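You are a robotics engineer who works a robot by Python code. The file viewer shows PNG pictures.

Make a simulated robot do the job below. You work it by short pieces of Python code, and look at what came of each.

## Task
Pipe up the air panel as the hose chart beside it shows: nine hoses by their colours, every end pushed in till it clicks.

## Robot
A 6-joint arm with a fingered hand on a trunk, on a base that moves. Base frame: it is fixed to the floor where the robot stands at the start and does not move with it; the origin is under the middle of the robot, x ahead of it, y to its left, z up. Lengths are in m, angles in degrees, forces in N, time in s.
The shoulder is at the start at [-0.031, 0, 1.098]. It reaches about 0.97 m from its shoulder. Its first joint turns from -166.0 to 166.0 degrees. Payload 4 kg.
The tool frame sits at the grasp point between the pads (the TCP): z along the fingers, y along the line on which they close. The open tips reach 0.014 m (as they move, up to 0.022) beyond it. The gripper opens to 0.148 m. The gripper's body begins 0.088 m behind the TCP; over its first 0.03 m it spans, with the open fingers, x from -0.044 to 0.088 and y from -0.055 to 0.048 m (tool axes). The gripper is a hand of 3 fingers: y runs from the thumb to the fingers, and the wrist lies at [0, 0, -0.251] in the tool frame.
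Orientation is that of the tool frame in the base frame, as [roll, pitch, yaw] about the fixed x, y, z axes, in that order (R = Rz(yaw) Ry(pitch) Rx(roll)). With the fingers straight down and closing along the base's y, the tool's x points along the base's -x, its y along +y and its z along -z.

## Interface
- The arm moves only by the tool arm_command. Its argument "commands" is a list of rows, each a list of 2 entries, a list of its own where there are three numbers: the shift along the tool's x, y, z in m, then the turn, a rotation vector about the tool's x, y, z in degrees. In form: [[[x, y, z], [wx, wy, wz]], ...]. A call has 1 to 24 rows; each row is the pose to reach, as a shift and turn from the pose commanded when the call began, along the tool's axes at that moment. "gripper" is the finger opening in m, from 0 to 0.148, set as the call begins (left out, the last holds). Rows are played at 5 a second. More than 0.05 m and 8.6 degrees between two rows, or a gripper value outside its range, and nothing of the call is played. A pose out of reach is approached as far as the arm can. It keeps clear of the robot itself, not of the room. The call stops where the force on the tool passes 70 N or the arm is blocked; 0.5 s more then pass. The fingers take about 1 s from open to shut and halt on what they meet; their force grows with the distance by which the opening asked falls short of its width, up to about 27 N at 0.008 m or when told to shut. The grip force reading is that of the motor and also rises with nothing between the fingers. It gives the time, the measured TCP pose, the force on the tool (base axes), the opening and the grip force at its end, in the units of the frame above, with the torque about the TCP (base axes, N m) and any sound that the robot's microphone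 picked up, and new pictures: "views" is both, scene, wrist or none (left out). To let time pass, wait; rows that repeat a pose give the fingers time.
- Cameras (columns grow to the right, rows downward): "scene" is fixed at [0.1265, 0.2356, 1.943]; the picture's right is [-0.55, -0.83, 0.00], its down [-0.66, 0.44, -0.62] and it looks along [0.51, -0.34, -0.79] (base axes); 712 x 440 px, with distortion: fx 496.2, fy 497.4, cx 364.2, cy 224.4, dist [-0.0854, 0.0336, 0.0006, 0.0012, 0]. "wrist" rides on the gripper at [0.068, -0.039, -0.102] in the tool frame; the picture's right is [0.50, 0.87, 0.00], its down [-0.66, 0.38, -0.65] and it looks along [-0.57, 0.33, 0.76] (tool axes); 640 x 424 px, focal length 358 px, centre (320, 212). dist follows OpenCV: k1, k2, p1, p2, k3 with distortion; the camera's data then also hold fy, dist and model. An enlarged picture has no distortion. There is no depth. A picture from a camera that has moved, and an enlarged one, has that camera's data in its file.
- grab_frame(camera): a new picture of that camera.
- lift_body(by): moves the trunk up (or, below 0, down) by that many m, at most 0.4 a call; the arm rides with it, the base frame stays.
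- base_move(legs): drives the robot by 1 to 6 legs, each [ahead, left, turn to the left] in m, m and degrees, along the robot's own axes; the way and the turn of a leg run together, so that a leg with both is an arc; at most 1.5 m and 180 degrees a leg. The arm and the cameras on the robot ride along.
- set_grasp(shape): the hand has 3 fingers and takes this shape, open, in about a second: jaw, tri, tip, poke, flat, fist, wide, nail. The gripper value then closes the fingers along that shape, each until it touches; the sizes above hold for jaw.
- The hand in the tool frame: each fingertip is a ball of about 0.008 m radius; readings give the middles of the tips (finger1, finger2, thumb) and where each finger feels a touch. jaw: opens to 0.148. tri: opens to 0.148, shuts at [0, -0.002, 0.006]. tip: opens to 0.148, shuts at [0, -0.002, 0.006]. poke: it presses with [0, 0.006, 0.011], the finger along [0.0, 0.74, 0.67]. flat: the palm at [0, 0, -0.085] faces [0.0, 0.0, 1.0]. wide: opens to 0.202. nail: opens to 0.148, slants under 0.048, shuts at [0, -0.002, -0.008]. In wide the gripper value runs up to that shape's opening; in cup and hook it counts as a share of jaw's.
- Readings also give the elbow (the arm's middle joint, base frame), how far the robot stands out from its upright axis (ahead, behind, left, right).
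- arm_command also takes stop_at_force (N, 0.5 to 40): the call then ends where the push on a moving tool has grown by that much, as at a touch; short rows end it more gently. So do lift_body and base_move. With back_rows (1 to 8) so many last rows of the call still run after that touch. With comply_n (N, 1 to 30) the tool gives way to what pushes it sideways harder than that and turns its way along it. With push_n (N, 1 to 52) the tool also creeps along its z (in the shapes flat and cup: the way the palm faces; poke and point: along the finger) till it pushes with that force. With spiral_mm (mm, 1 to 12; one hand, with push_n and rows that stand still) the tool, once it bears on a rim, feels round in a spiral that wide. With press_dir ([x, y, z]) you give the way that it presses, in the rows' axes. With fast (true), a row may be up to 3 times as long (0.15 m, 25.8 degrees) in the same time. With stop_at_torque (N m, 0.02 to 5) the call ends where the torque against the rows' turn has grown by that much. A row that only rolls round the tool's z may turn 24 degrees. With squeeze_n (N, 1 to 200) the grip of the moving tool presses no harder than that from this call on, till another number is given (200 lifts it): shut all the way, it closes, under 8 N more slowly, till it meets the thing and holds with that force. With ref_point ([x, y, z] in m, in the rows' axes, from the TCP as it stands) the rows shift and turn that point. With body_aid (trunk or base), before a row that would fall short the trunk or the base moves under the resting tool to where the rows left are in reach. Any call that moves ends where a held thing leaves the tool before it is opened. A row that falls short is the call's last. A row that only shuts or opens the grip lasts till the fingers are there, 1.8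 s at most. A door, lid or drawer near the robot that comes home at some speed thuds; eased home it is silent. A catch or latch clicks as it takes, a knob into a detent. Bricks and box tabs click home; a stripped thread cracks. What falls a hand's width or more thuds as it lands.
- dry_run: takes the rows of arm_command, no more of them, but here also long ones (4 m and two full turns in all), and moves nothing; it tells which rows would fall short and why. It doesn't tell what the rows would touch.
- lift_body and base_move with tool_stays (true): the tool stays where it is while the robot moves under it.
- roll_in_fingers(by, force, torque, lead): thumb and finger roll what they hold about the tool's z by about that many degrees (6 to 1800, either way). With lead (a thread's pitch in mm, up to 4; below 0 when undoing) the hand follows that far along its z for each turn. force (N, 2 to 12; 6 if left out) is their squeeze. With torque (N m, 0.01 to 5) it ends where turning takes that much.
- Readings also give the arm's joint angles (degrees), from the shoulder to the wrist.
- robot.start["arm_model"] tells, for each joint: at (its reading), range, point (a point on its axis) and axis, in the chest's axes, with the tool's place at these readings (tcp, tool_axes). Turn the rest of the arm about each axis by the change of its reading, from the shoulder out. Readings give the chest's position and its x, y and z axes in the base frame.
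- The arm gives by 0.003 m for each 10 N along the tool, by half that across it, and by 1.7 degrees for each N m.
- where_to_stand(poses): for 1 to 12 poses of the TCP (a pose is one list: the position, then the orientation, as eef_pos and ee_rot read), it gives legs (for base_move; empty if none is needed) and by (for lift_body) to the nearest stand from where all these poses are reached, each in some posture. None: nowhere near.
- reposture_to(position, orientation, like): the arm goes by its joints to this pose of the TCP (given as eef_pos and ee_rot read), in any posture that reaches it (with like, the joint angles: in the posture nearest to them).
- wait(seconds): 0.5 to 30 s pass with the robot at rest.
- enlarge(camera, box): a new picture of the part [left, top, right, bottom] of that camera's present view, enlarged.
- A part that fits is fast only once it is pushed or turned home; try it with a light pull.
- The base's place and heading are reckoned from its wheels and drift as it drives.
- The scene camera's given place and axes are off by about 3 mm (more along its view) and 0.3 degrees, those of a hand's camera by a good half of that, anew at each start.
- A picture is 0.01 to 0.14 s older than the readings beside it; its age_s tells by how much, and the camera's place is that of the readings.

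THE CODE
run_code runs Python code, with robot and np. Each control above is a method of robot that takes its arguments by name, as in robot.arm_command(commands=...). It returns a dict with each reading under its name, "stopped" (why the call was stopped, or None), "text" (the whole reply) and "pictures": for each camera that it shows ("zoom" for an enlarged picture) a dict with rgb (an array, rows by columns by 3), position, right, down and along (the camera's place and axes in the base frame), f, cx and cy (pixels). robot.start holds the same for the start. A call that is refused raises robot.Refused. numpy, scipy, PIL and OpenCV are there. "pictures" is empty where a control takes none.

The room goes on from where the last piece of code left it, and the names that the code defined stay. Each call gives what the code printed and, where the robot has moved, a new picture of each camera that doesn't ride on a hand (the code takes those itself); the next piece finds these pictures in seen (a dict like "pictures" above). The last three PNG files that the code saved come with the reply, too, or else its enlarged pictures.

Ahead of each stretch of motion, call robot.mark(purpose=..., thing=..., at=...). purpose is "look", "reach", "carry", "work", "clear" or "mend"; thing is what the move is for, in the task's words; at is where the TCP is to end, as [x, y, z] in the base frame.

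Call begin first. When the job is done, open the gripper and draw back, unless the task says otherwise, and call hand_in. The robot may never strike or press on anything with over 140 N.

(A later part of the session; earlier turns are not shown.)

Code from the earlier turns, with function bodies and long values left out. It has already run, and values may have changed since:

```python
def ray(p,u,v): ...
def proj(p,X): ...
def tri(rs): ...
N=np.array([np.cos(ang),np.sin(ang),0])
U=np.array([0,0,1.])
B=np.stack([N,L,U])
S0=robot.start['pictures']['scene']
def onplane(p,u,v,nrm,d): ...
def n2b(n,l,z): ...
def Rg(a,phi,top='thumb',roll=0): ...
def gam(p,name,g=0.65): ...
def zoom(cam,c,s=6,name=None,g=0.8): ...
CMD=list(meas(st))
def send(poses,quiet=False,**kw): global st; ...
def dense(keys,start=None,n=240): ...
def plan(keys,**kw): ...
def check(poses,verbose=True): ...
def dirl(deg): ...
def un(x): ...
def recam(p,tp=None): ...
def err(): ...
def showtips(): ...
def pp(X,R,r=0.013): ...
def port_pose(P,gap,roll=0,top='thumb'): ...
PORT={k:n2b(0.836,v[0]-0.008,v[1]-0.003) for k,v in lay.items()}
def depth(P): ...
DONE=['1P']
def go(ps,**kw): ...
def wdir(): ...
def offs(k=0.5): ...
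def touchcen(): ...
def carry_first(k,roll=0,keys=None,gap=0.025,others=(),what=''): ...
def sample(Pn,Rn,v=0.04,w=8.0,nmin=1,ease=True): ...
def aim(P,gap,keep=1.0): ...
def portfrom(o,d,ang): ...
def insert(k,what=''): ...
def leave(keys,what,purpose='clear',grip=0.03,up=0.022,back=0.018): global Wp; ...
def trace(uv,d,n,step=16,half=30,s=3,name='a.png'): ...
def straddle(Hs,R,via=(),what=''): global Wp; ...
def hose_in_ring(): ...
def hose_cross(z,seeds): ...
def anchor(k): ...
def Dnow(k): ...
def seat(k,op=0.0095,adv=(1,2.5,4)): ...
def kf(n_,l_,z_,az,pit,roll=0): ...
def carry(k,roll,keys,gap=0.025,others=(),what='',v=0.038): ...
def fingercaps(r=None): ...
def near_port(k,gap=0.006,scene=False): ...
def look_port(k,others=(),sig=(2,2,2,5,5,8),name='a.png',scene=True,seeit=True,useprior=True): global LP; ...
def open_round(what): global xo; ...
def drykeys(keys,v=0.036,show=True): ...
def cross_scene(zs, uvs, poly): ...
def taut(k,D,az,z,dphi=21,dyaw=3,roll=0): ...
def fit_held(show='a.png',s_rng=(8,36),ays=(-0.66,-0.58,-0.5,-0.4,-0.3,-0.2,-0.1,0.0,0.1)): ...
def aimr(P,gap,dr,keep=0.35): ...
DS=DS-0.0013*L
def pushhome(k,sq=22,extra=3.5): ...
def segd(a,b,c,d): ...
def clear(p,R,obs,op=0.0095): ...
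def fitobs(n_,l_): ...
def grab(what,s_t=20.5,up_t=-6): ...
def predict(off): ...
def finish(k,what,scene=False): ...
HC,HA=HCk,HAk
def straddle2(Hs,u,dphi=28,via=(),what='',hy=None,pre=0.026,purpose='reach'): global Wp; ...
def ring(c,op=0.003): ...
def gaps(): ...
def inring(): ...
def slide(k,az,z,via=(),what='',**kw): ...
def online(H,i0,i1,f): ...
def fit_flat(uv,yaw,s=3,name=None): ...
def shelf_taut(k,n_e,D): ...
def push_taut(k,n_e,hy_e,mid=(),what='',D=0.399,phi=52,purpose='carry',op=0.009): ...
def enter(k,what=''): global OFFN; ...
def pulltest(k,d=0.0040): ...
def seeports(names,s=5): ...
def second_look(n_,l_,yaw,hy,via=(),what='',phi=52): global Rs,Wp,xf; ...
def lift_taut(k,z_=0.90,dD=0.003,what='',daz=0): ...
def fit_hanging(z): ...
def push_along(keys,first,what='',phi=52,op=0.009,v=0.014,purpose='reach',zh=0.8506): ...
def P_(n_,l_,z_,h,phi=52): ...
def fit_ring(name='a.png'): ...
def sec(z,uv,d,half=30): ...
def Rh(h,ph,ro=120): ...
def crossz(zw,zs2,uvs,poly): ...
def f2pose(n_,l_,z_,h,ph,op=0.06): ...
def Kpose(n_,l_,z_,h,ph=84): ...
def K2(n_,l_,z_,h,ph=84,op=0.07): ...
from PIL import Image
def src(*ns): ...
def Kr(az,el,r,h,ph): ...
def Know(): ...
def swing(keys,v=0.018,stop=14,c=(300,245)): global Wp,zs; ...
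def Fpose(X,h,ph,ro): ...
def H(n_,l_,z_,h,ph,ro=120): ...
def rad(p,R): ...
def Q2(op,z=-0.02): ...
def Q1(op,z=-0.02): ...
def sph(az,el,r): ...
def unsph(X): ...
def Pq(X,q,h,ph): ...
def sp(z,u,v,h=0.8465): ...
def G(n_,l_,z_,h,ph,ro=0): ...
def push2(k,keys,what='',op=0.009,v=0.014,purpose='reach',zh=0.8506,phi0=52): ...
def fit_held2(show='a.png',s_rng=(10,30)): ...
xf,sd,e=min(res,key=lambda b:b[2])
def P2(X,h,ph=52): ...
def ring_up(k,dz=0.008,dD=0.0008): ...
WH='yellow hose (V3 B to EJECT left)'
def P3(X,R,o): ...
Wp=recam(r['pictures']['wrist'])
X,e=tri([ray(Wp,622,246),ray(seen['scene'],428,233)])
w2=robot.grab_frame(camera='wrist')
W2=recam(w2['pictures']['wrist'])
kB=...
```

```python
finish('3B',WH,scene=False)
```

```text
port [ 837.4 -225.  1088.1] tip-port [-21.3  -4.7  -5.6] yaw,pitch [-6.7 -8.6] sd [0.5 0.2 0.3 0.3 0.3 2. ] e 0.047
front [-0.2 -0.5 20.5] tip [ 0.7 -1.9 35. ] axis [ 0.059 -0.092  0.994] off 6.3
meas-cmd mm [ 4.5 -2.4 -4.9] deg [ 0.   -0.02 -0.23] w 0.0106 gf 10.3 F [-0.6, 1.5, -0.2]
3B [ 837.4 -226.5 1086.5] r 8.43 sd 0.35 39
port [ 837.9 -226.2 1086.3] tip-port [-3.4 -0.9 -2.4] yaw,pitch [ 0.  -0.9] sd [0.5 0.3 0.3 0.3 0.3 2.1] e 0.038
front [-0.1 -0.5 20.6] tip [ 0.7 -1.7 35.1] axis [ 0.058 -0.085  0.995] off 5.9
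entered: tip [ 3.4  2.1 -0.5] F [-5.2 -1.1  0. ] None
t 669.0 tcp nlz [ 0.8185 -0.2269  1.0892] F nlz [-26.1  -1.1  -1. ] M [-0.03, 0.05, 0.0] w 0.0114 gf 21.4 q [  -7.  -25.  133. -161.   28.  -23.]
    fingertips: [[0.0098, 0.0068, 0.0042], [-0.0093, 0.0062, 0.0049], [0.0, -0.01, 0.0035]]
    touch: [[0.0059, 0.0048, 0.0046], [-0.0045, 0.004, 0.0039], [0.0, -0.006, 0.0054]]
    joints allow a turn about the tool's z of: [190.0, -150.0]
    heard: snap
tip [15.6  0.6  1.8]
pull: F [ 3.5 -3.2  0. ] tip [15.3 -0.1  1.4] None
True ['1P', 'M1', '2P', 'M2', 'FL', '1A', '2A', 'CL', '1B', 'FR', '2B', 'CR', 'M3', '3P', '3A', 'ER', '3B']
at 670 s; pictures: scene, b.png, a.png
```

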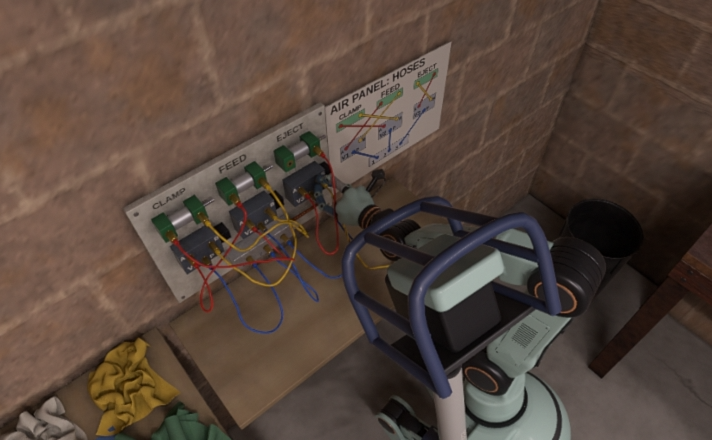

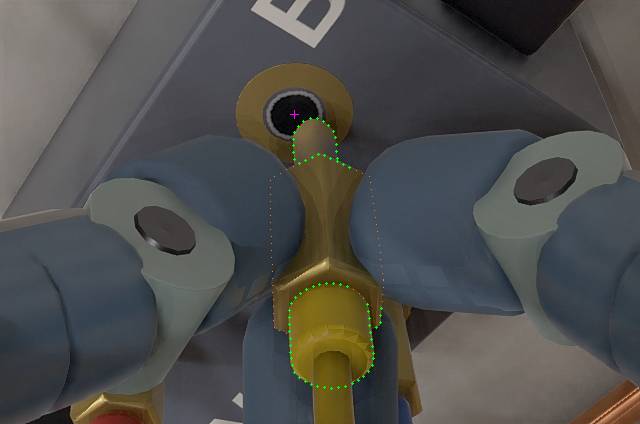

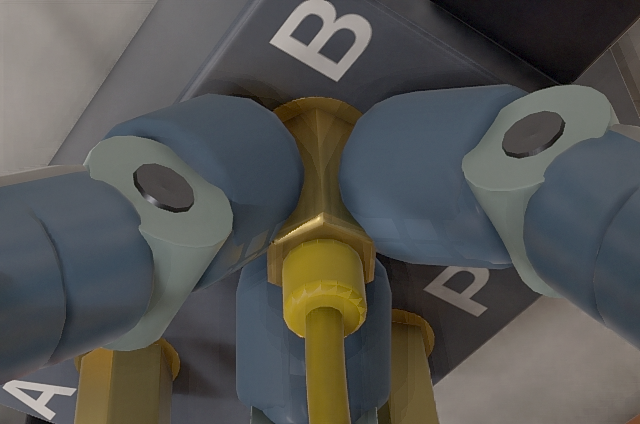

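```python
lk=[G(0.765,-0.28,1.12,-10,18,-5),G(0.70,-0.365,1.09,-48,34,0),G(0.652,-0.385,0.985,-88,50,0)]
k1=(CMD[0]-0.02*N+0.02*wdir(),CMD[1])
if drykeys([k1]+lk):
    leave(lk,WH,up=0.02,back=0.02)
    zs=zoom('scene',(345,235),3,'b.png',0.7)
```

```text
16 [ -8. -17. 113. -42.  82. -69.] minJ1 -18 maxJ6 82 every row is in reach
rows 17 qend [ -8. -17. 113. -42.  82. -69.] margin [146.  48.  13.   4.  33.  67.] min|J6| 22 max step [ 3.  4.  3. 29.  9. 28.] err 0.0 body max n 0.728 min z 1.022
t 675.5 tcp nlz [ 0.6564 -0.3837  0.9796] F nlz [ 0.1 -0.1  0. ] M [0.02, -0.01, 0.0] w 0.0304 gf 0.1 q [ -8. -16. 113. -42.  81. -68.]
    fingertips: [[0.0198, 0.0108, 0.0061], [-0.0199, 0.0105, 0.0055], [0.0002, -0.0233, 0.0062]]
    joints allow a turn about the tool's z of: [240.0, -100.0]
meas-cmd mm [ 4.4  1.3 -5.4] deg [ 0.   -0.1  -0.14]
at 676 s; pictures: scene, w.png, b.png
```

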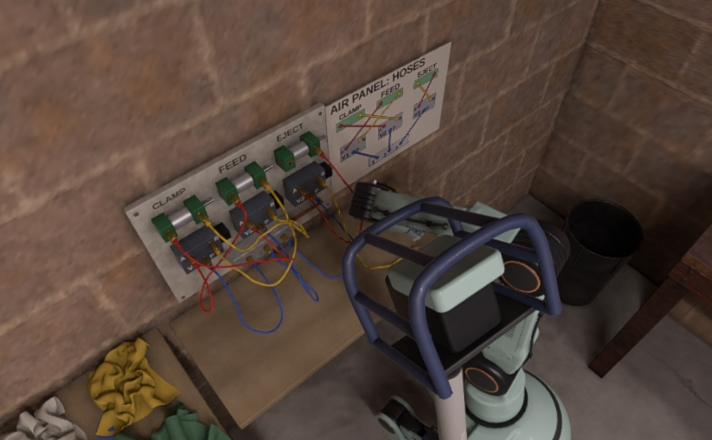

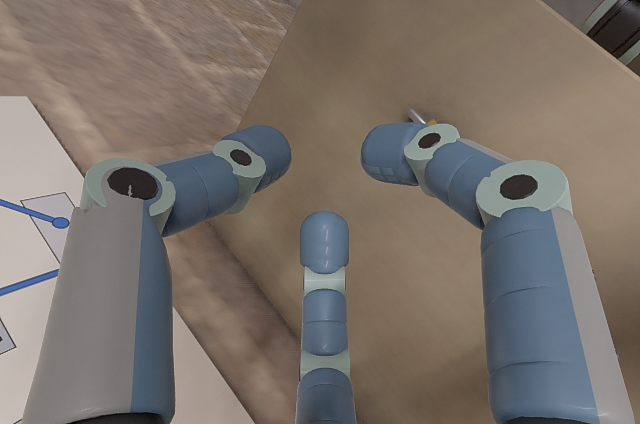

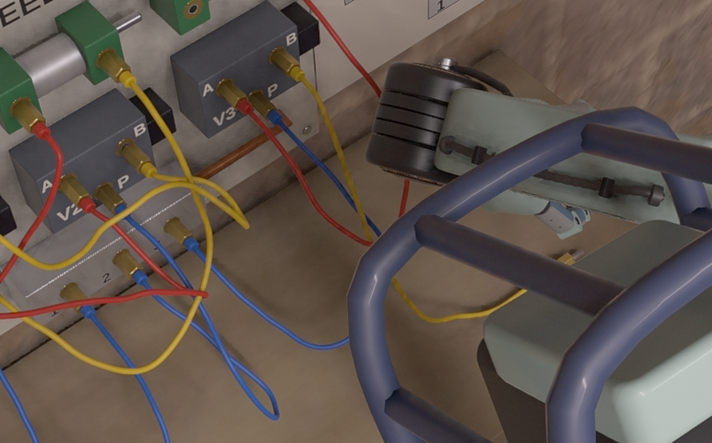

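```python
print('tip',np.round(B@onplane(Wp,411,112,U,0.8465)*1000),'front',np.round(B@onplane(Wp,426,125,U,0.8465)*1000),'scene',sp(zs,583,252),sp(zs,572,257),'hose',sp(zs,522,291,0.843),sp(zs,480,315,0.843),sp(zs,430,320,0.85))
z2=zoom('scene',(352,238),9,'a.png',0.7)
```

```text
tip [ 652. -412.  846.] front [ 651. -399.  846.] scene [ 651.3 -415.9  846.5] [ 653.9 -404.3  846.5] hose [ 658.  -345.5  843. ] [ 663.7 -299.4  843. ] [ 685.4 -259.   850. ]
at 676 s; pictures: a.png
```

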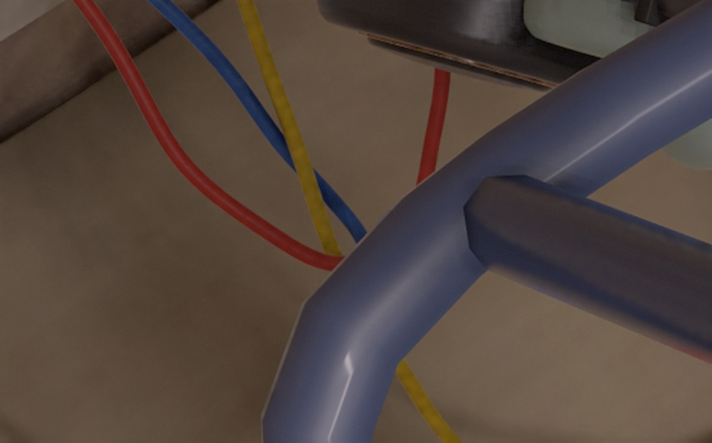

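```python
second_look(652,-400,-90,-84,what=WH)
zs=zoom('scene',(345,235),3,'b.png',0.7)
for n_ in (0.60,0.61,0.62): print(n_,shelf_taut('3B',n_,0.4005))
```

```text
rows 5 qend [-14. -12. 124. -43.  71. -57.] margin [150.  67.  23. 121.  34. 104.] min|J6| 71 max step [2. 2. 4. 1. 3. 4.] err 0.0 body max n 0.7 min z 0.928
t 676.9 tcp nlz [ 0.6538 -0.3448  0.883 ] F nlz [-0.1 -0.1  0.4] M [0.05, 0.01, 0.02] w 0.0143 gf 1.8 q [-14. -11. 124. -44.  70. -56.]
    fingertips: [[0.0119, 0.0067, 0.0052], [-0.0107, 0.0059, 0.0053], [0.0004, -0.0121, 0.0047]]
    joints allow a turn about the tool's z of: [220.0, -110.0]
meas-cmd mm [ 3.1  0.2 -5.6] deg [-0.18 -0.22 -0.14]
7.6 [ 651.7 -399.5  845.6  -93.1    0.8   51.2] 0.026
0.6 -0.47421274088485943
0.61 -0.4820759121510454
0.62 -0.4893359631996853
at 677 s; pictures: scene, w.png, a.png, b.png
```

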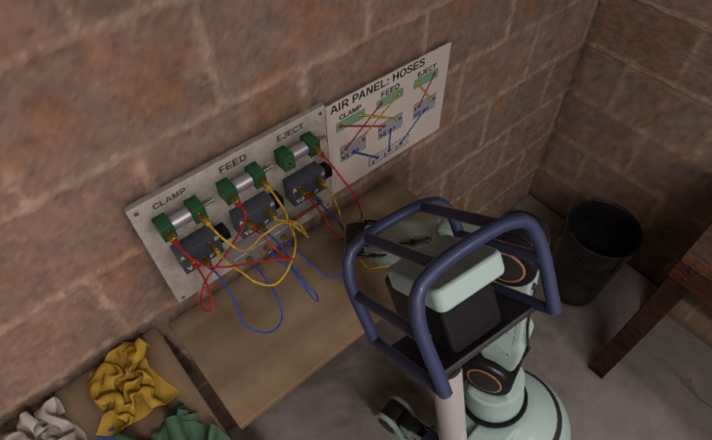

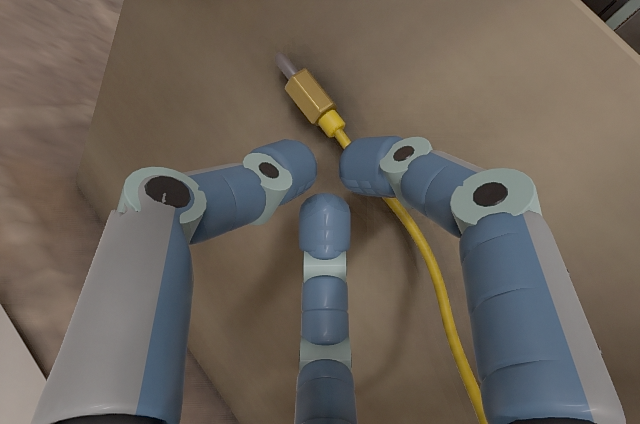

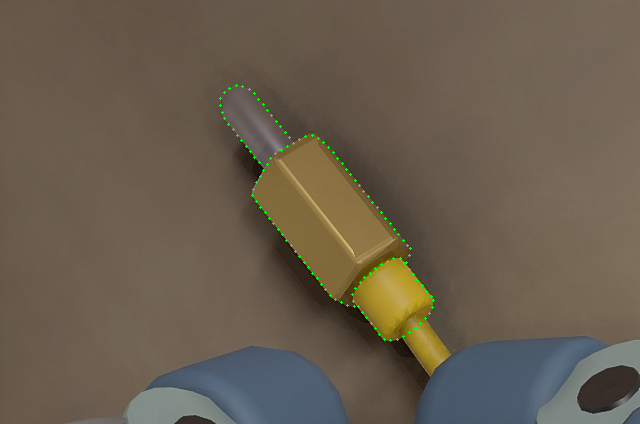

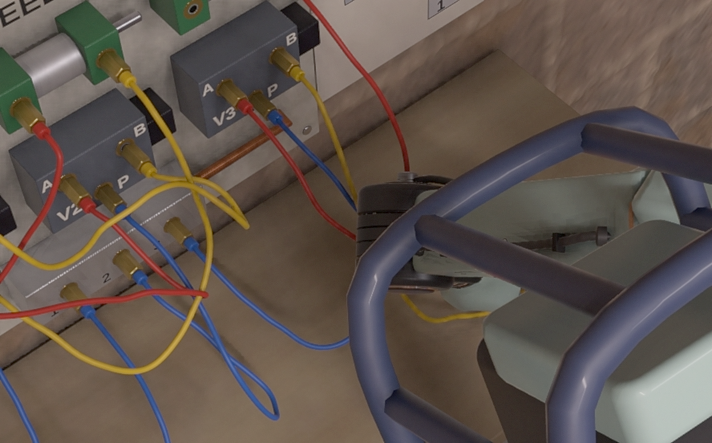

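```python
c,a,_=un(xf);a=dirl(xf[3]);X0=c-0.047*a;X0[2]=0.859
p,R=pp(X0,Rg(dirl(-88),52),0.0131);robot.mark(purpose='reach',thing=WH,at=n2b(0.612,-0.483,0.86).tolist())
send(plan([(p-offs(0.7),R)],v=0.02),gripper=0.0095,squeeze_n=10,quiet=True);print(err());showtips()
o1=offs(0.85)+0.0002*U;o2=offs(0.7)+0.0002*U
X0=c-0.041*a;X0[2]=0.8506;X1=c-0.026*a;X1[2]=0.8504
ps=[P3(X0,Rg(dirl(-90),52),o1),P3(X1,Rg(dirl(-93),52),o1)]
ps+=sample(*dense([P3(n2b(0.647,-0.41,0.8504),Rg(dirl(-101),52),o1),P3(n2b(0.630,-0.453,0.8506),Rg(dirl(-114),52),o2),P3(n2b(0.613,-0.4825,0.8518),Rg(dirl(-123),52),o2)],start=ps[-1]),v=0.013);check(ps)
r=go(ps);showtips();print(err(),Dnow('3B'));x=fit_ring()
```

```text
meas-cmd mm [ 3.9  0.  -4.9] deg [-0.1  -0.1  -0.24]
tips nlz mm [[645.9, -353.1, 858.4], [665.2, -352.6, 860.1], [656.9, -366.9, 869.2]]
rows 13 qend [ 16.  -3. 118. -33.  71. -52.] margin [148.  75.  22. 121.  44. 119.] min|J6| 68 max step [3. 1. 1. 1. 0. 1.] err 0.0 body max n 0.749 min z 0.902
t 680.9 tcp nlz [ 0.6153 -0.4834  0.8591] F nlz [1.1 1.6 1.8] M [0.02, -0.03, -0.02] w 0.0103 gf 0.1 q [ 16.  -2. 117. -33.  71. -52.]
    fingertips: [[0.0126, 0.0072, 0.0067], [-0.011, 0.0076, 0.0072], [-0.0001, -0.0127, 0.0062]]
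    touch: [[0.0063, 0.0028, 0.0073], [-0.006, 0.0034, 0.0075], [-0.0009, -0.0065, 0.0101]]
    joints allow a turn about the tool's z of: [220.0, -120.0]
tips nlz mm [[605.7, -475.1, 849.4], [625.4, -488.1, 848.8], [607.8, -495.0, 862.0]]
meas-cmd mm [ 5.9  0.4 -4.7] deg [ 0.2  -0.25 -0.24] 0.3987363647120458
grid 1.53 [ 602.5 -503.6  845.4 -125.2  -16.3   28.7] [0.2 0.6 0.9 0.5 0.7 3.6] 0.08
tips (s,side,up) mm [[25.2, -13.8, -3.2], [25.8, 9.8, -4.0], [14.3, -0.6, 13.1]]
front [ -0.3 -10.5  25.5] tip [  0.2 -19.1  37.3] axis [ 0.034 -0.588  0.808] off 36.1
at 681 s; pictures: scene, a.png
```

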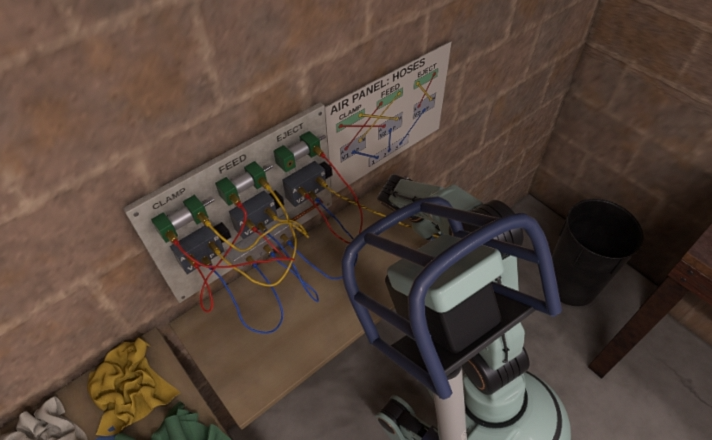

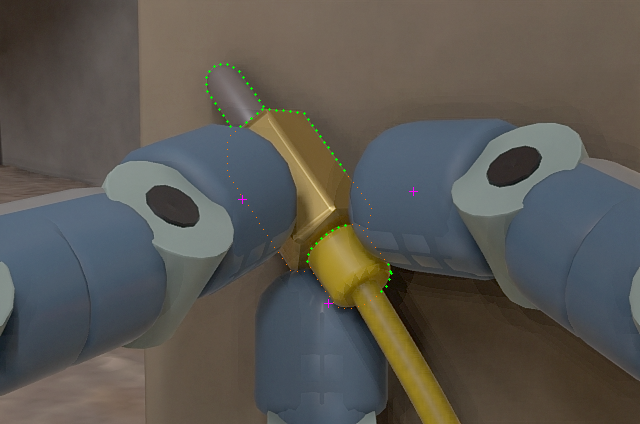

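```python
x=ring_up('3B',dz=0.010)
```

```text
t 682.2 tcp nlz [ 0.6092 -0.4896  0.8702] F nlz [1.2 0.5 0.9] M [0.05, -0.03, 0.0] w 0.0087 gf 0.1 q [ 18.  -4. 117. -33.  71. -54.]
    fingertips: [[0.011, 0.0067, 0.0059], [-0.011, 0.0056, 0.006], [-0.0001, -0.0127, 0.0062]]
    touch: [[0.006, 0.0031, 0.0076], [-0.0058, 0.0034, 0.008], [0.0008, -0.005, 0.0086]]
    joints allow a turn about the tool's z of: [220.0, -120.0]
0.39953804189490305 -126.65150236408162
grid 1.58 [ 598.3 -509.9  850.5 -122.9  -28.4   29.9] [0.3 1.  1.6 0.6 0.9 3.3] 0.046
front [-2.  -6.1 29.6] tip [ -2.1 -12.   42.9] axis [-0.004 -0.406  0.914] off 23.9
axis at z=5 [-1.9  4.9  5. ]
at 682 s; pictures: scene, a.png
```

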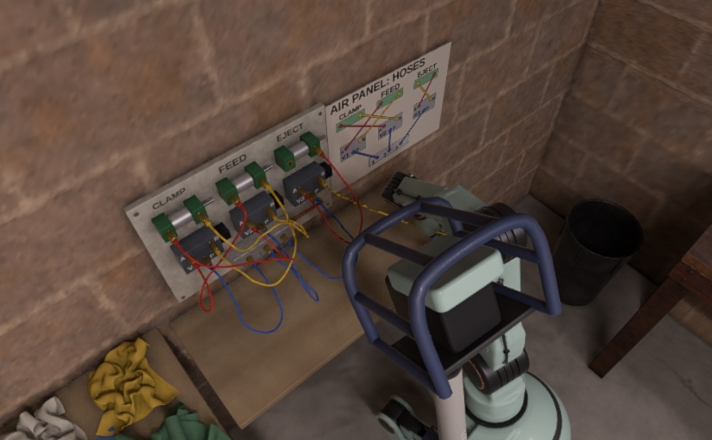

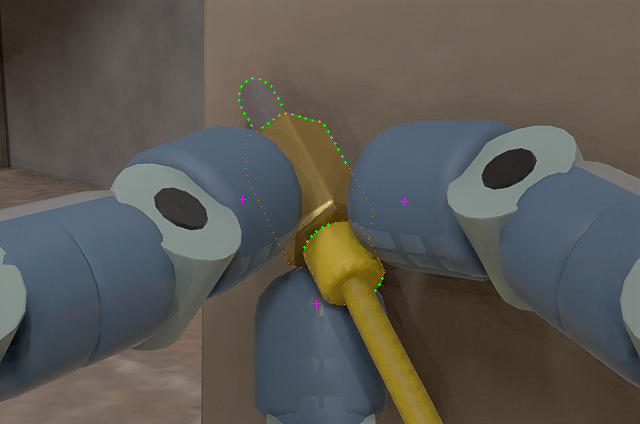

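```python
send([tuple(CMD)]*2,gripper=0.0,squeeze_n=10)
x=lift_taut('3B',z_=0.91,dD=0.0015,what=WH,daz=3)
print('axis at z=5',np.round((HC+HA*(0.005-HC[2])/HA[2])*1000,1))
zs=zoom('scene',(345,205),3,'a.png',0.7)
```

```text
t 683.1 tcp nlz [ 0.6091 -0.4896  0.8701] F nlz [0.7 1.4 0.4] M [0.0, 0.01, 0.02] w 0.01 gf 9.9 q [ 18.  -4. 117. -33.  71. -54.]
    mean force: [0.45, 0.56, 0.54]
    fingertips: [[0.0103, 0.0056, 0.0055], [-0.0103, 0.0061, 0.005], [-0.0002, -0.0095, 0.0056]]
    touch: [[0.0051, 0.0031, 0.0062], [-0.0061, 0.0028, 0.0055], [-0.0002, -0.0051, 0.0066]]
    joints allow a turn about the tool's z of: [220.0, -120.0]
rows 5 qend [ 20.  -5. 113. -38.  76. -59.] margin [144.  79.  30. 126.  39. 113.] min|J6| 71 max step [1. 1. 1. 2. 1. 1.] err 0.0 body max n 0.751 min z 0.917
t 684.5 tcp nlz [ 0.6111 -0.5232  0.911 ] F nlz [ 0.2  0.3 -0.4] M [0.02, 0.01, 0.04] w 0.01 gf 10.3 q [ 20.  -4. 113. -38.  75. -59.]
    fingertips: [[0.0103, 0.0056, 0.0055], [-0.0103, 0.0061, 0.005], [-0.0002, -0.0095, 0.0056]]
    touch: [[0.0051, 0.0033, 0.0053], [-0.0065, 0.0024, 0.0057], [-0.0004, -0.005, 0.0058]]
    joints allow a turn about the tool's z of: [230.0, -110.0]
D 0.4021265902354892
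centre [-0.0011  0.0019  0.005 ]
grid 0.94 [ 600.2 -543.3  895.7 -121.3  -25.6   29.1] [0.2 1.  1.3 1.  1.1 2.8] 0.024
front [-1.  -6.4 26.8] tip [ -0.9 -11.7  40.3] axis [ 0.004 -0.367  0.93 ] off 21.6
axis at z=5 [-1.1  2.2  5. ]
at 684 s; pictures: scene, b.png, a.png
```

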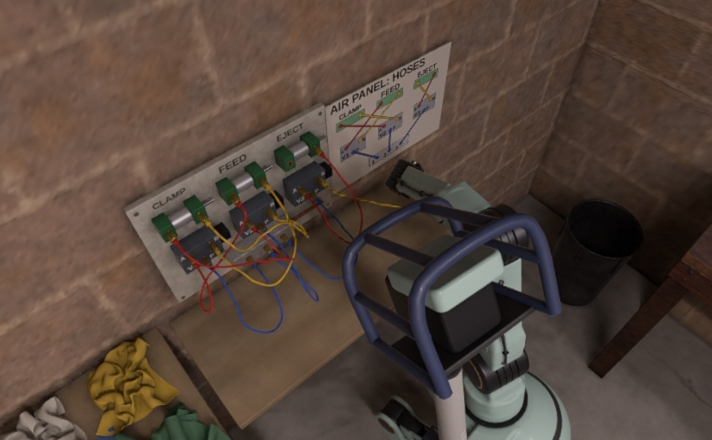

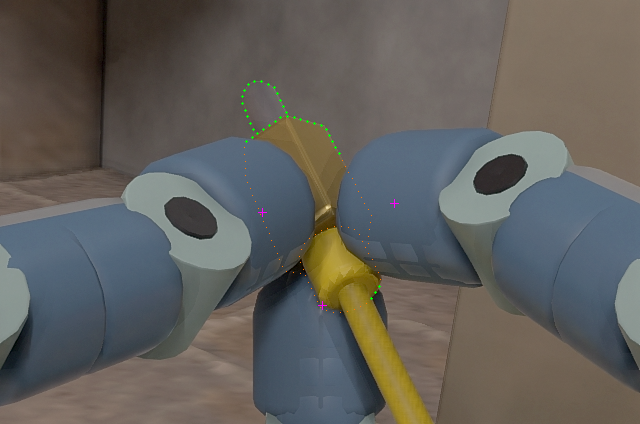

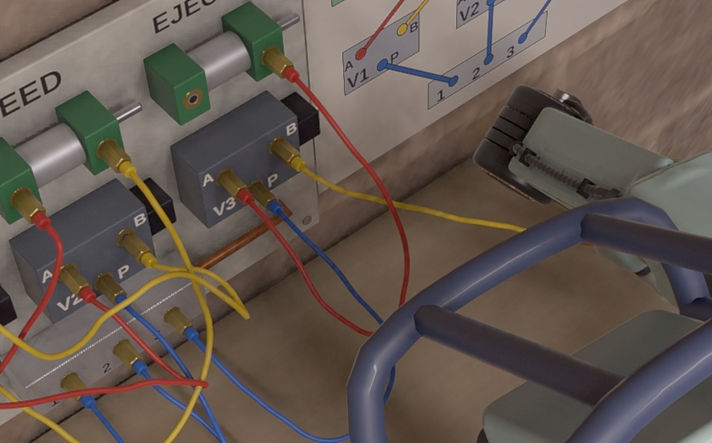

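```python
predict(20)
keys=[kf(0.635,-0.515,0.99,-100,-16,0),kf(0.675,-0.45,1.11,-64,-4,0),kf(0.715,-0.33,1.22,-20,4,-6),kf(0.742,-0.205,1.228,2,4,-14)]
for roll in (-10,-20,-30):
    print(roll,drykeys(keys+[port_pose(PORT['EL'],0.025,roll),port_pose(PORT['EL'],-0.02,roll)],v=0.04))
ps=plan(keys+[port_pose(PORT['EL'],0.025,-20)],v=0.04)
print([round(float(np.linalg.norm(p+0.006*R[:,2]-anchor('3B'))),3) for p,R in ps],np.round(B@PORT['EL']*1000,1))
```

```text
22 [ -32.  -23.  104.  -72.   43. -118.] minJ1 -41 maxJ6 77 every row is in reach
-10 True
22 [ -35.  -21.  104.  -76.   48. -123.] minJ1 -43 maxJ6 77 every row is in reach
-20 True
22 [ -37.  -20.  104.  -80.   53. -129.] minJ1 -45 maxJ6 77 every row is in reach
-30 True
[0.394, 0.379, 0.364, 0.349, 0.331, 0.312, 0.293, 0.274, 0.257, 0.243, 0.231, 0.221, 0.21, 0.198, 0.181, 0.166, 0.156, 0.154, 0.14, 0.128, 0.124] [ 837.9 -157.7 1182.9]
at 684 s; pictures: scene
```

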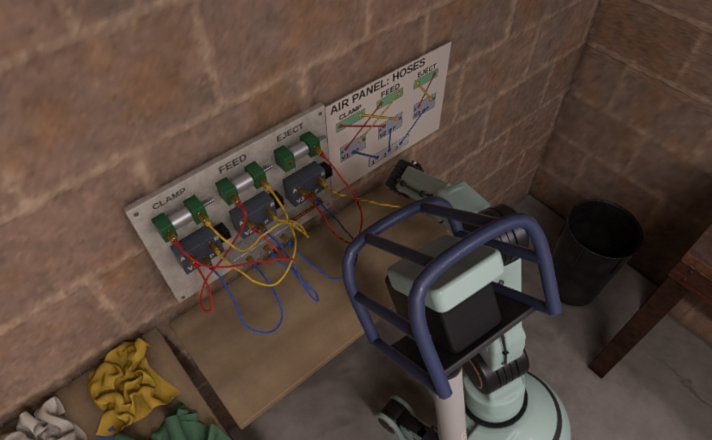

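```python
carry('EL',-20,keys,others=[],what=WH,v=0.038)
```

```text
rows 21 qend [ -43.  -26.  109.  -79.   56. -121.] margin [121.  42.  28.  85.  38.  47.] min|J6| 46 max step [5. 5. 2. 5. 4. 6.] err 0.0 body max n 0.749 min z 0.955
t 689.0 tcp nlz [ 0.774  -0.1564  1.1838] F nlz [-0.6 -0.3 -1.2] M [-0.01, -0.01, -0.02] w 0.0095 gf 9.5 q [ -43.  -26.  110.  -80.   55. -120.]
    fingertips: [[0.0103, 0.0056, 0.0055], [-0.0096, 0.0049, 0.0046], [-0.0002, -0.0095, 0.0056]]
    touch: [[0.0056, 0.004, 0.0058], [-0.005, 0.0043, 0.0059], [-0.0001, -0.0048, 0.0066]]
    joints allow a turn about the tool's z of: [290.0, -50.0]
meas-cmd mm [ 2.9  1.  -3. ] deg [ 0.02 -0.36  0.05]
EL [ 837.9 -159.2 1182.1] r 8.54 sd 0.05 48
port [ 837.6 -159.3 1182.4] tip-port [-20.7   2.9  -3.3] yaw,pitch [ 0.7 -0.5] sd [1.1 0.3 0.9 0.4 0.6 2.1] e 0.032
front [-1.4 -5.4 28.2] tip [ -1.6 -10.3  41.9] axis [-0.012 -0.333  0.943] off 19.5
at 689 s; pictures: scene, w.png, a.png
```

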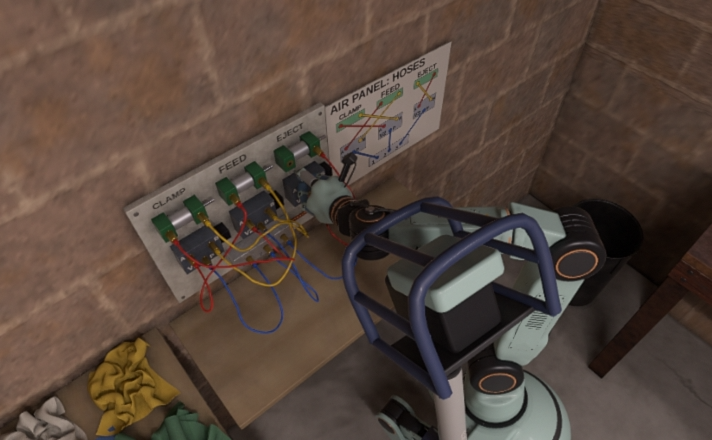

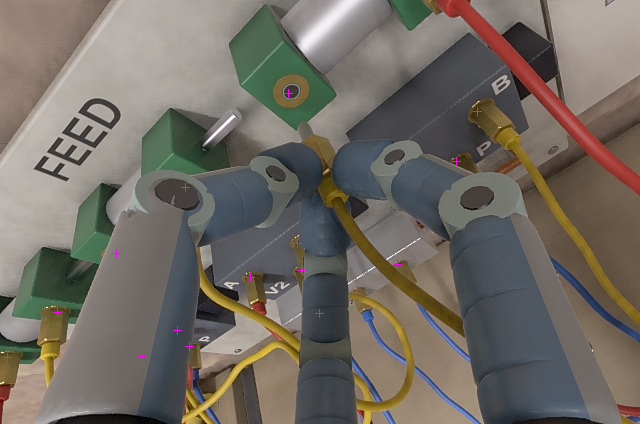

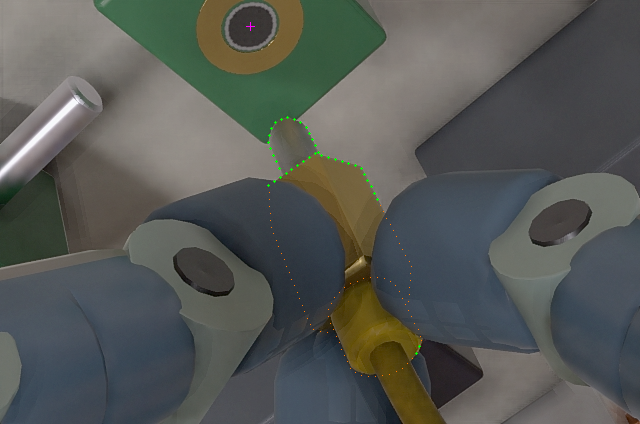

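```python
finish('EL',WH,scene=True)
```

```text
scene tie refused [-0.  -2.3  2.3] 0.21 48
port [ 837.6 -159.3 1182.4] tip-port [-20.7   2.9  -3.3] yaw,pitch [ 0.8 -0.5] sd [1.  0.3 0.8 0.4 0.6 2.1] e 0.03
front [-1.4 -5.4 28.2] tip [ -1.6 -10.3  41.9] axis [-0.013 -0.333  0.943] off 19.5
meas-cmd mm [ 5.2  0.3 -3.5] deg [0.12 0.   0.25] w 0.0095 gf 9.5 F [-0.5, -0.5, -0.2]
EL [ 837.6 -158.3 1183.4] r 8.46 sd 0.04 41
port [ 837.8 -158.2 1183.2] tip-port [-1.6 -0.9 -4. ] yaw,pitch [ 0.4 -0.5] sd [0.4 0.1 0.3 0.5 0.5 2.1] e 0.059
front [-1.6 -5.3 28.7] tip [ -1.8 -10.1  42.5] axis [-0.016 -0.332  0.943] off 19.4
not inserted [-1.6 -0.9 -4. ] 0.6356237615885468
at 690 s; pictures: scene, a.png, b.png
```

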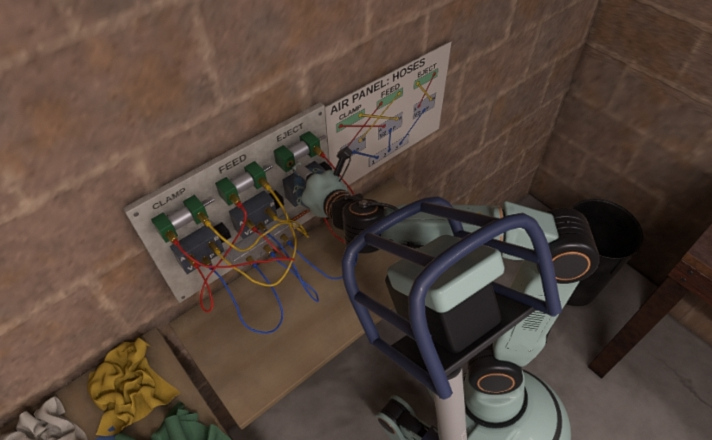

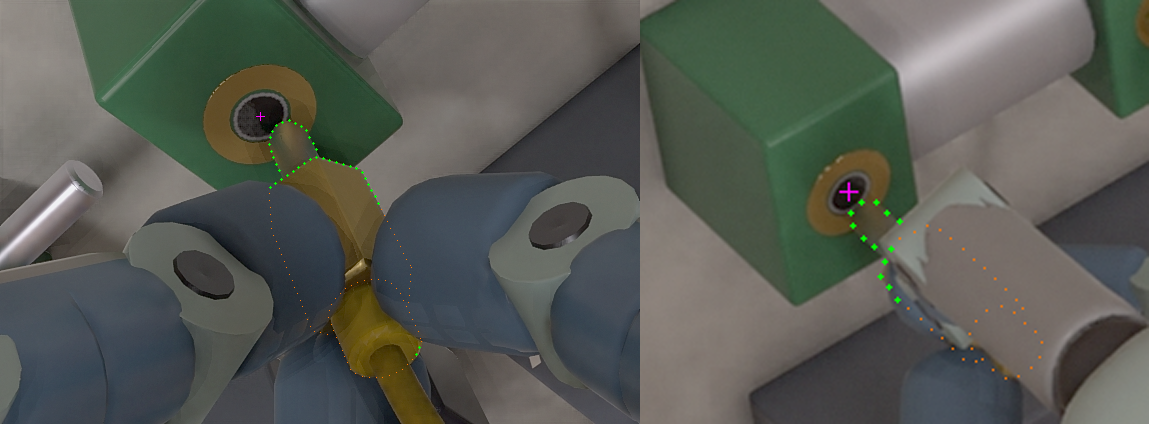

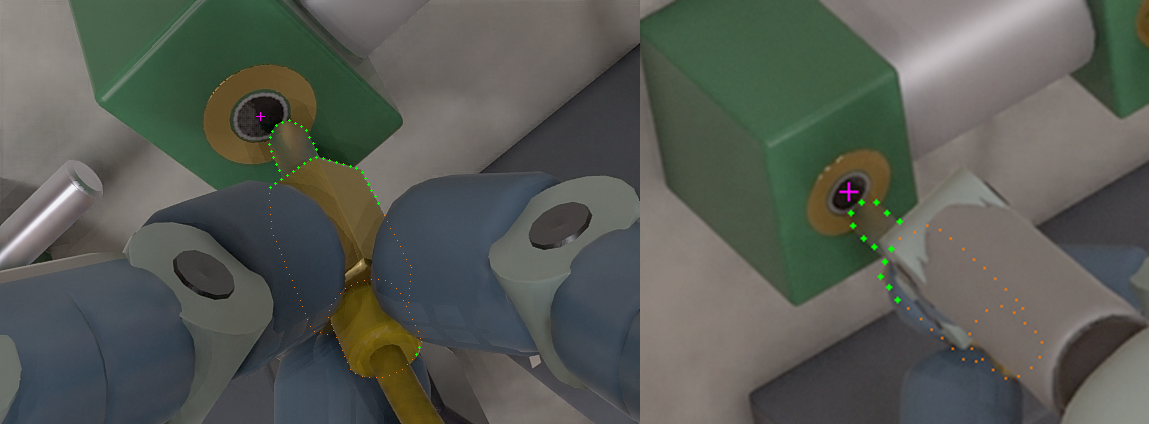

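```python
send(plan([aim(PORT['EL'],0.0035,1.0)],v=0.004,ease=False),quiet=True);print(err())
look_port('EL',scene=True,seeit=False);d=depth(PORT['EL']);print(d)
import shutil;shutil.copy('a.png','b.png')
if abs(d[1])<2.5 and abs(d[2])<2.5 and d[0]<-1.5:
    ok=insert('EL',WH);print(ok,DONE)
```

```text
meas-cmd mm [ 4.9  0.5 -3.6] deg [ 0.21 -0.14  0.05]
port [ 837.8 -158.2 1183.2] tip-port [-3.6  0.2 -0.1] yaw,pitch [-0.1  0.3] sd [0.3 0.1 0.3 0.4 0.5 2. ] e 0.034
front [-1.7 -5.2 29. ] tip [ -2.  -10.1  42.7] axis [-0.017 -0.335  0.942] off 19.6
[-3.6  0.2 -0.1]
entered: tip [ 3.6 -0.8  1.5] F [-2.4 -0.9  0.7] None
t 694.4 tcp nlz [ 0.8091 -0.1576  1.1877] F nlz [-21.9  -1.8   2.6] M [-0.03, 0.08, -0.08] w 0.0095 gf 22.3 q [ -36.  -21.  104.  -78.   50. -120.]
    fingertips: [[0.0091, 0.0059, 0.0045], [-0.0084, 0.0068, 0.0047], [0.0003, -0.0075, 0.0038]]
    touch: [[0.0062, 0.0038, 0.0064], [-0.0063, 0.0044, 0.005], [-0.0008, -0.0041, 0.0054]]
    joints allow a turn about the tool's z of: [290.0, -50.0]
    heard: snap
tip [15.  -0.  -0.2]
pull: F [ 4.3 -1.6  3.8] tip [14.6 -1.3  0.5] None
True ['1P', 'M1', '2P', 'M2', 'FL', '1A', '2A', 'CL', '1B', 'FR', '2B', 'CR', 'M3', '3P', '3A', 'ER', '3B', 'EL']
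at 695 s; pictures: scene, b.png, a.png
```

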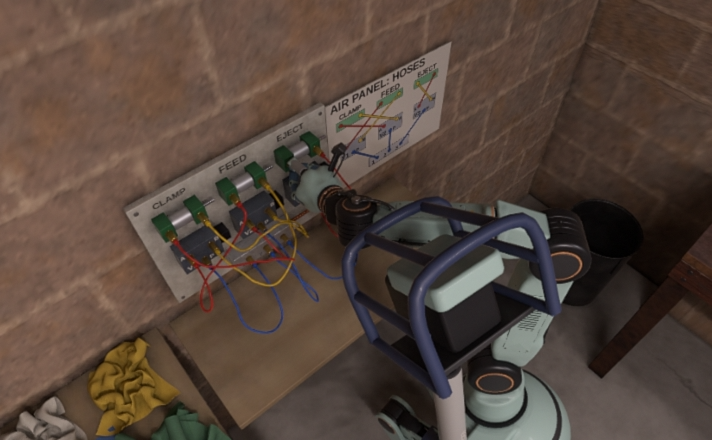

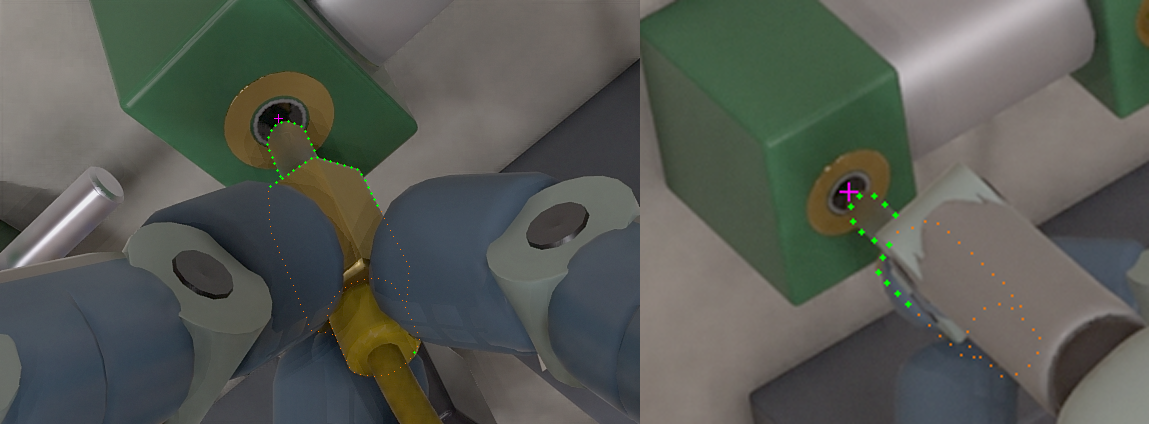

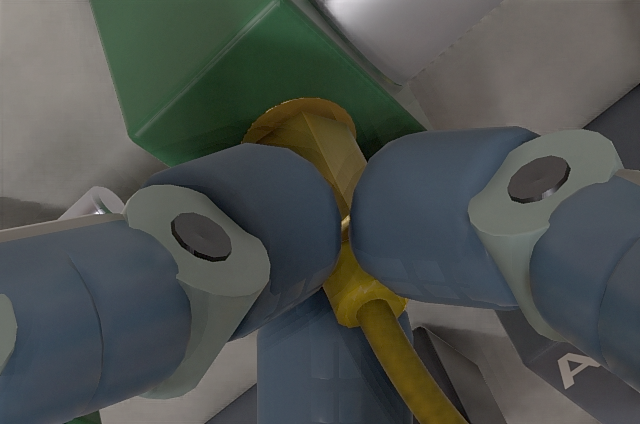

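```python
k1=(CMD[0]-0.02*N+0.02*wdir(),CMD[1])
for lk in ([G(0.745,-0.18,1.238,2,18,-14),G(0.685,-0.31,1.24,-22,20,-5),G(0.635,-0.48,1.14,-60,32,0)],[G(0.75,-0.18,1.235,4,14,-14),G(0.70,-0.32,1.235,-24,18,-5),G(0.65,-0.49,1.14,-62,32,0)]):
    if drykeys([k1]+lk):
        leave(lk,WH,up=0.02,back=0.02);break
z1=zoom('scene',(255,225),2.8,'a.png',0.7);z2=zoom('scene',(388,118),3.2,'b.png',0.8)
```

```text
14 [  12.  -38.  115.  -50.   59. -110.] minJ1 -46 maxJ6 75 every row is in reach
rows 15 qend [  12.  -38.  115.  -50.   59. -110.] margin [118.  41.  32.  85.  40.  45.] min|J6| 51 max step [12.  6.  2.  6.  7.  4.] err 0.0 body max n 0.736 min z 1.146
t 700.0 tcp nlz [ 0.6381 -0.4779  1.1371] F nlz [-0.   0.6  0.4] M [-0.04, -0.03, 0.01] w 0.0292 gf 0.0 q [  10.  -37.  115.  -51.   60. -108.]
    fingertips: [[0.0206, 0.0119, 0.0061], [-0.0207, 0.0113, 0.0054], [0.0, -0.0226, 0.0066]]
    joints allow a turn about the tool's z of: [280.0, -60.0]
meas-cmd mm [ 3.1  2.1 -2.9] deg [ 0.06 -0.31 -0.24]
at 700 s; pictures: scene, w.png, a.png, b.png
```

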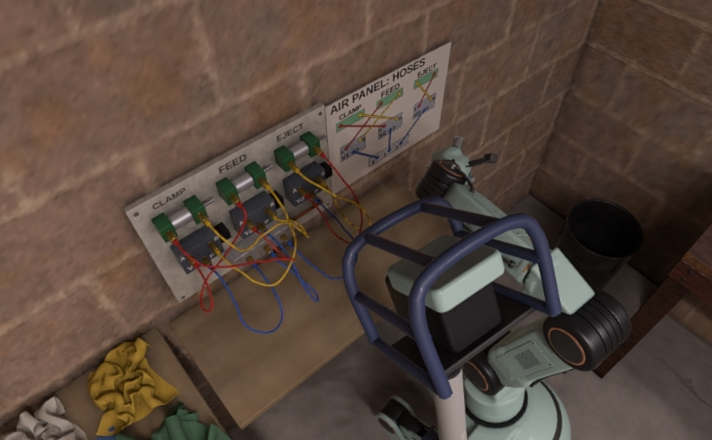

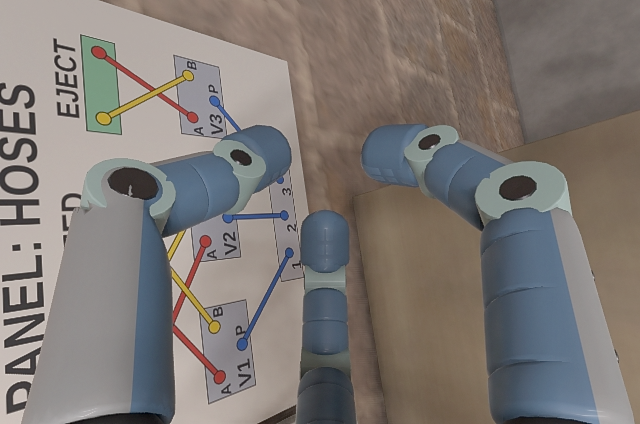

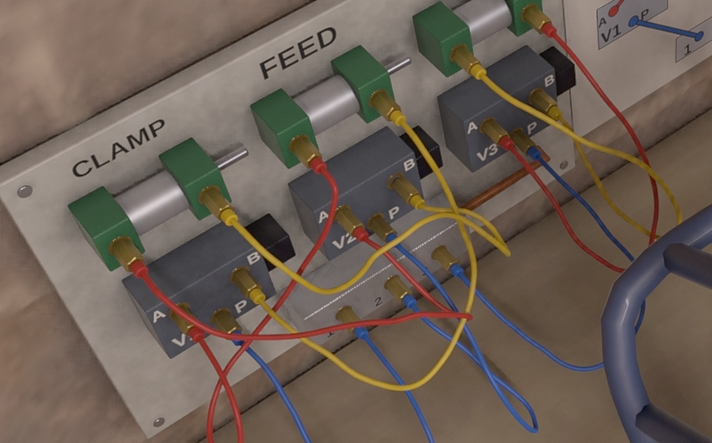

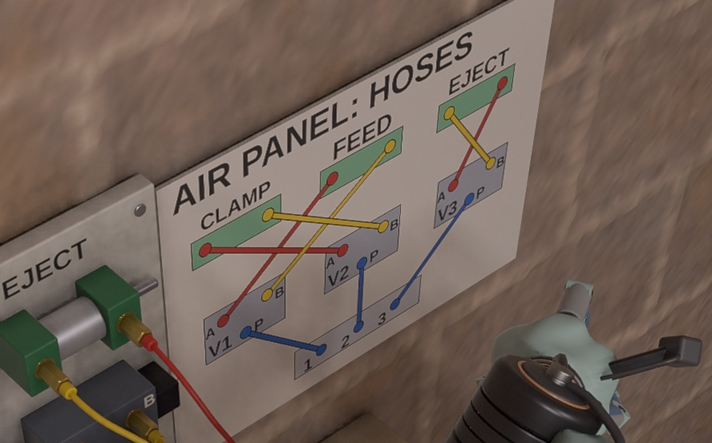

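```python
from PIL import ImageDraw
tiles=[]
for k in ['CL','CR','FL','FR','EL','ER','1A','1B','2A','2B','3A','3B','1P','M1','2P','M2','3P','M3']:
    P=PORT[k]-DS;z=zoom('scene',proj(S0,P-0.010*N),12);u=proj(z,P-0.010*N)
    a=(255*(z['rgb']/255.)**0.65).astype(np.uint8);x0=int(np.clip(u[0]-130,0,a.shape[1]-260));y0=int(np.clip(u[1]-130,0,a.shape[0]-260))
    im=Image.fromarray(a[y0:y0+260,x0:x0+260]);ImageDraw.Draw(im).text((5,5),k,fill=(255,255,255));tiles.append(np.array(im))
Image.fromarray(np.vstack([np.hstack(tiles[i:i+6]) for i in (0,6,12)])).save('a.png')
z=zoom('scene',(270,250),2.6,'b.png',0.7)
```

```text
at 700 s; pictures: a.png, b.png
```

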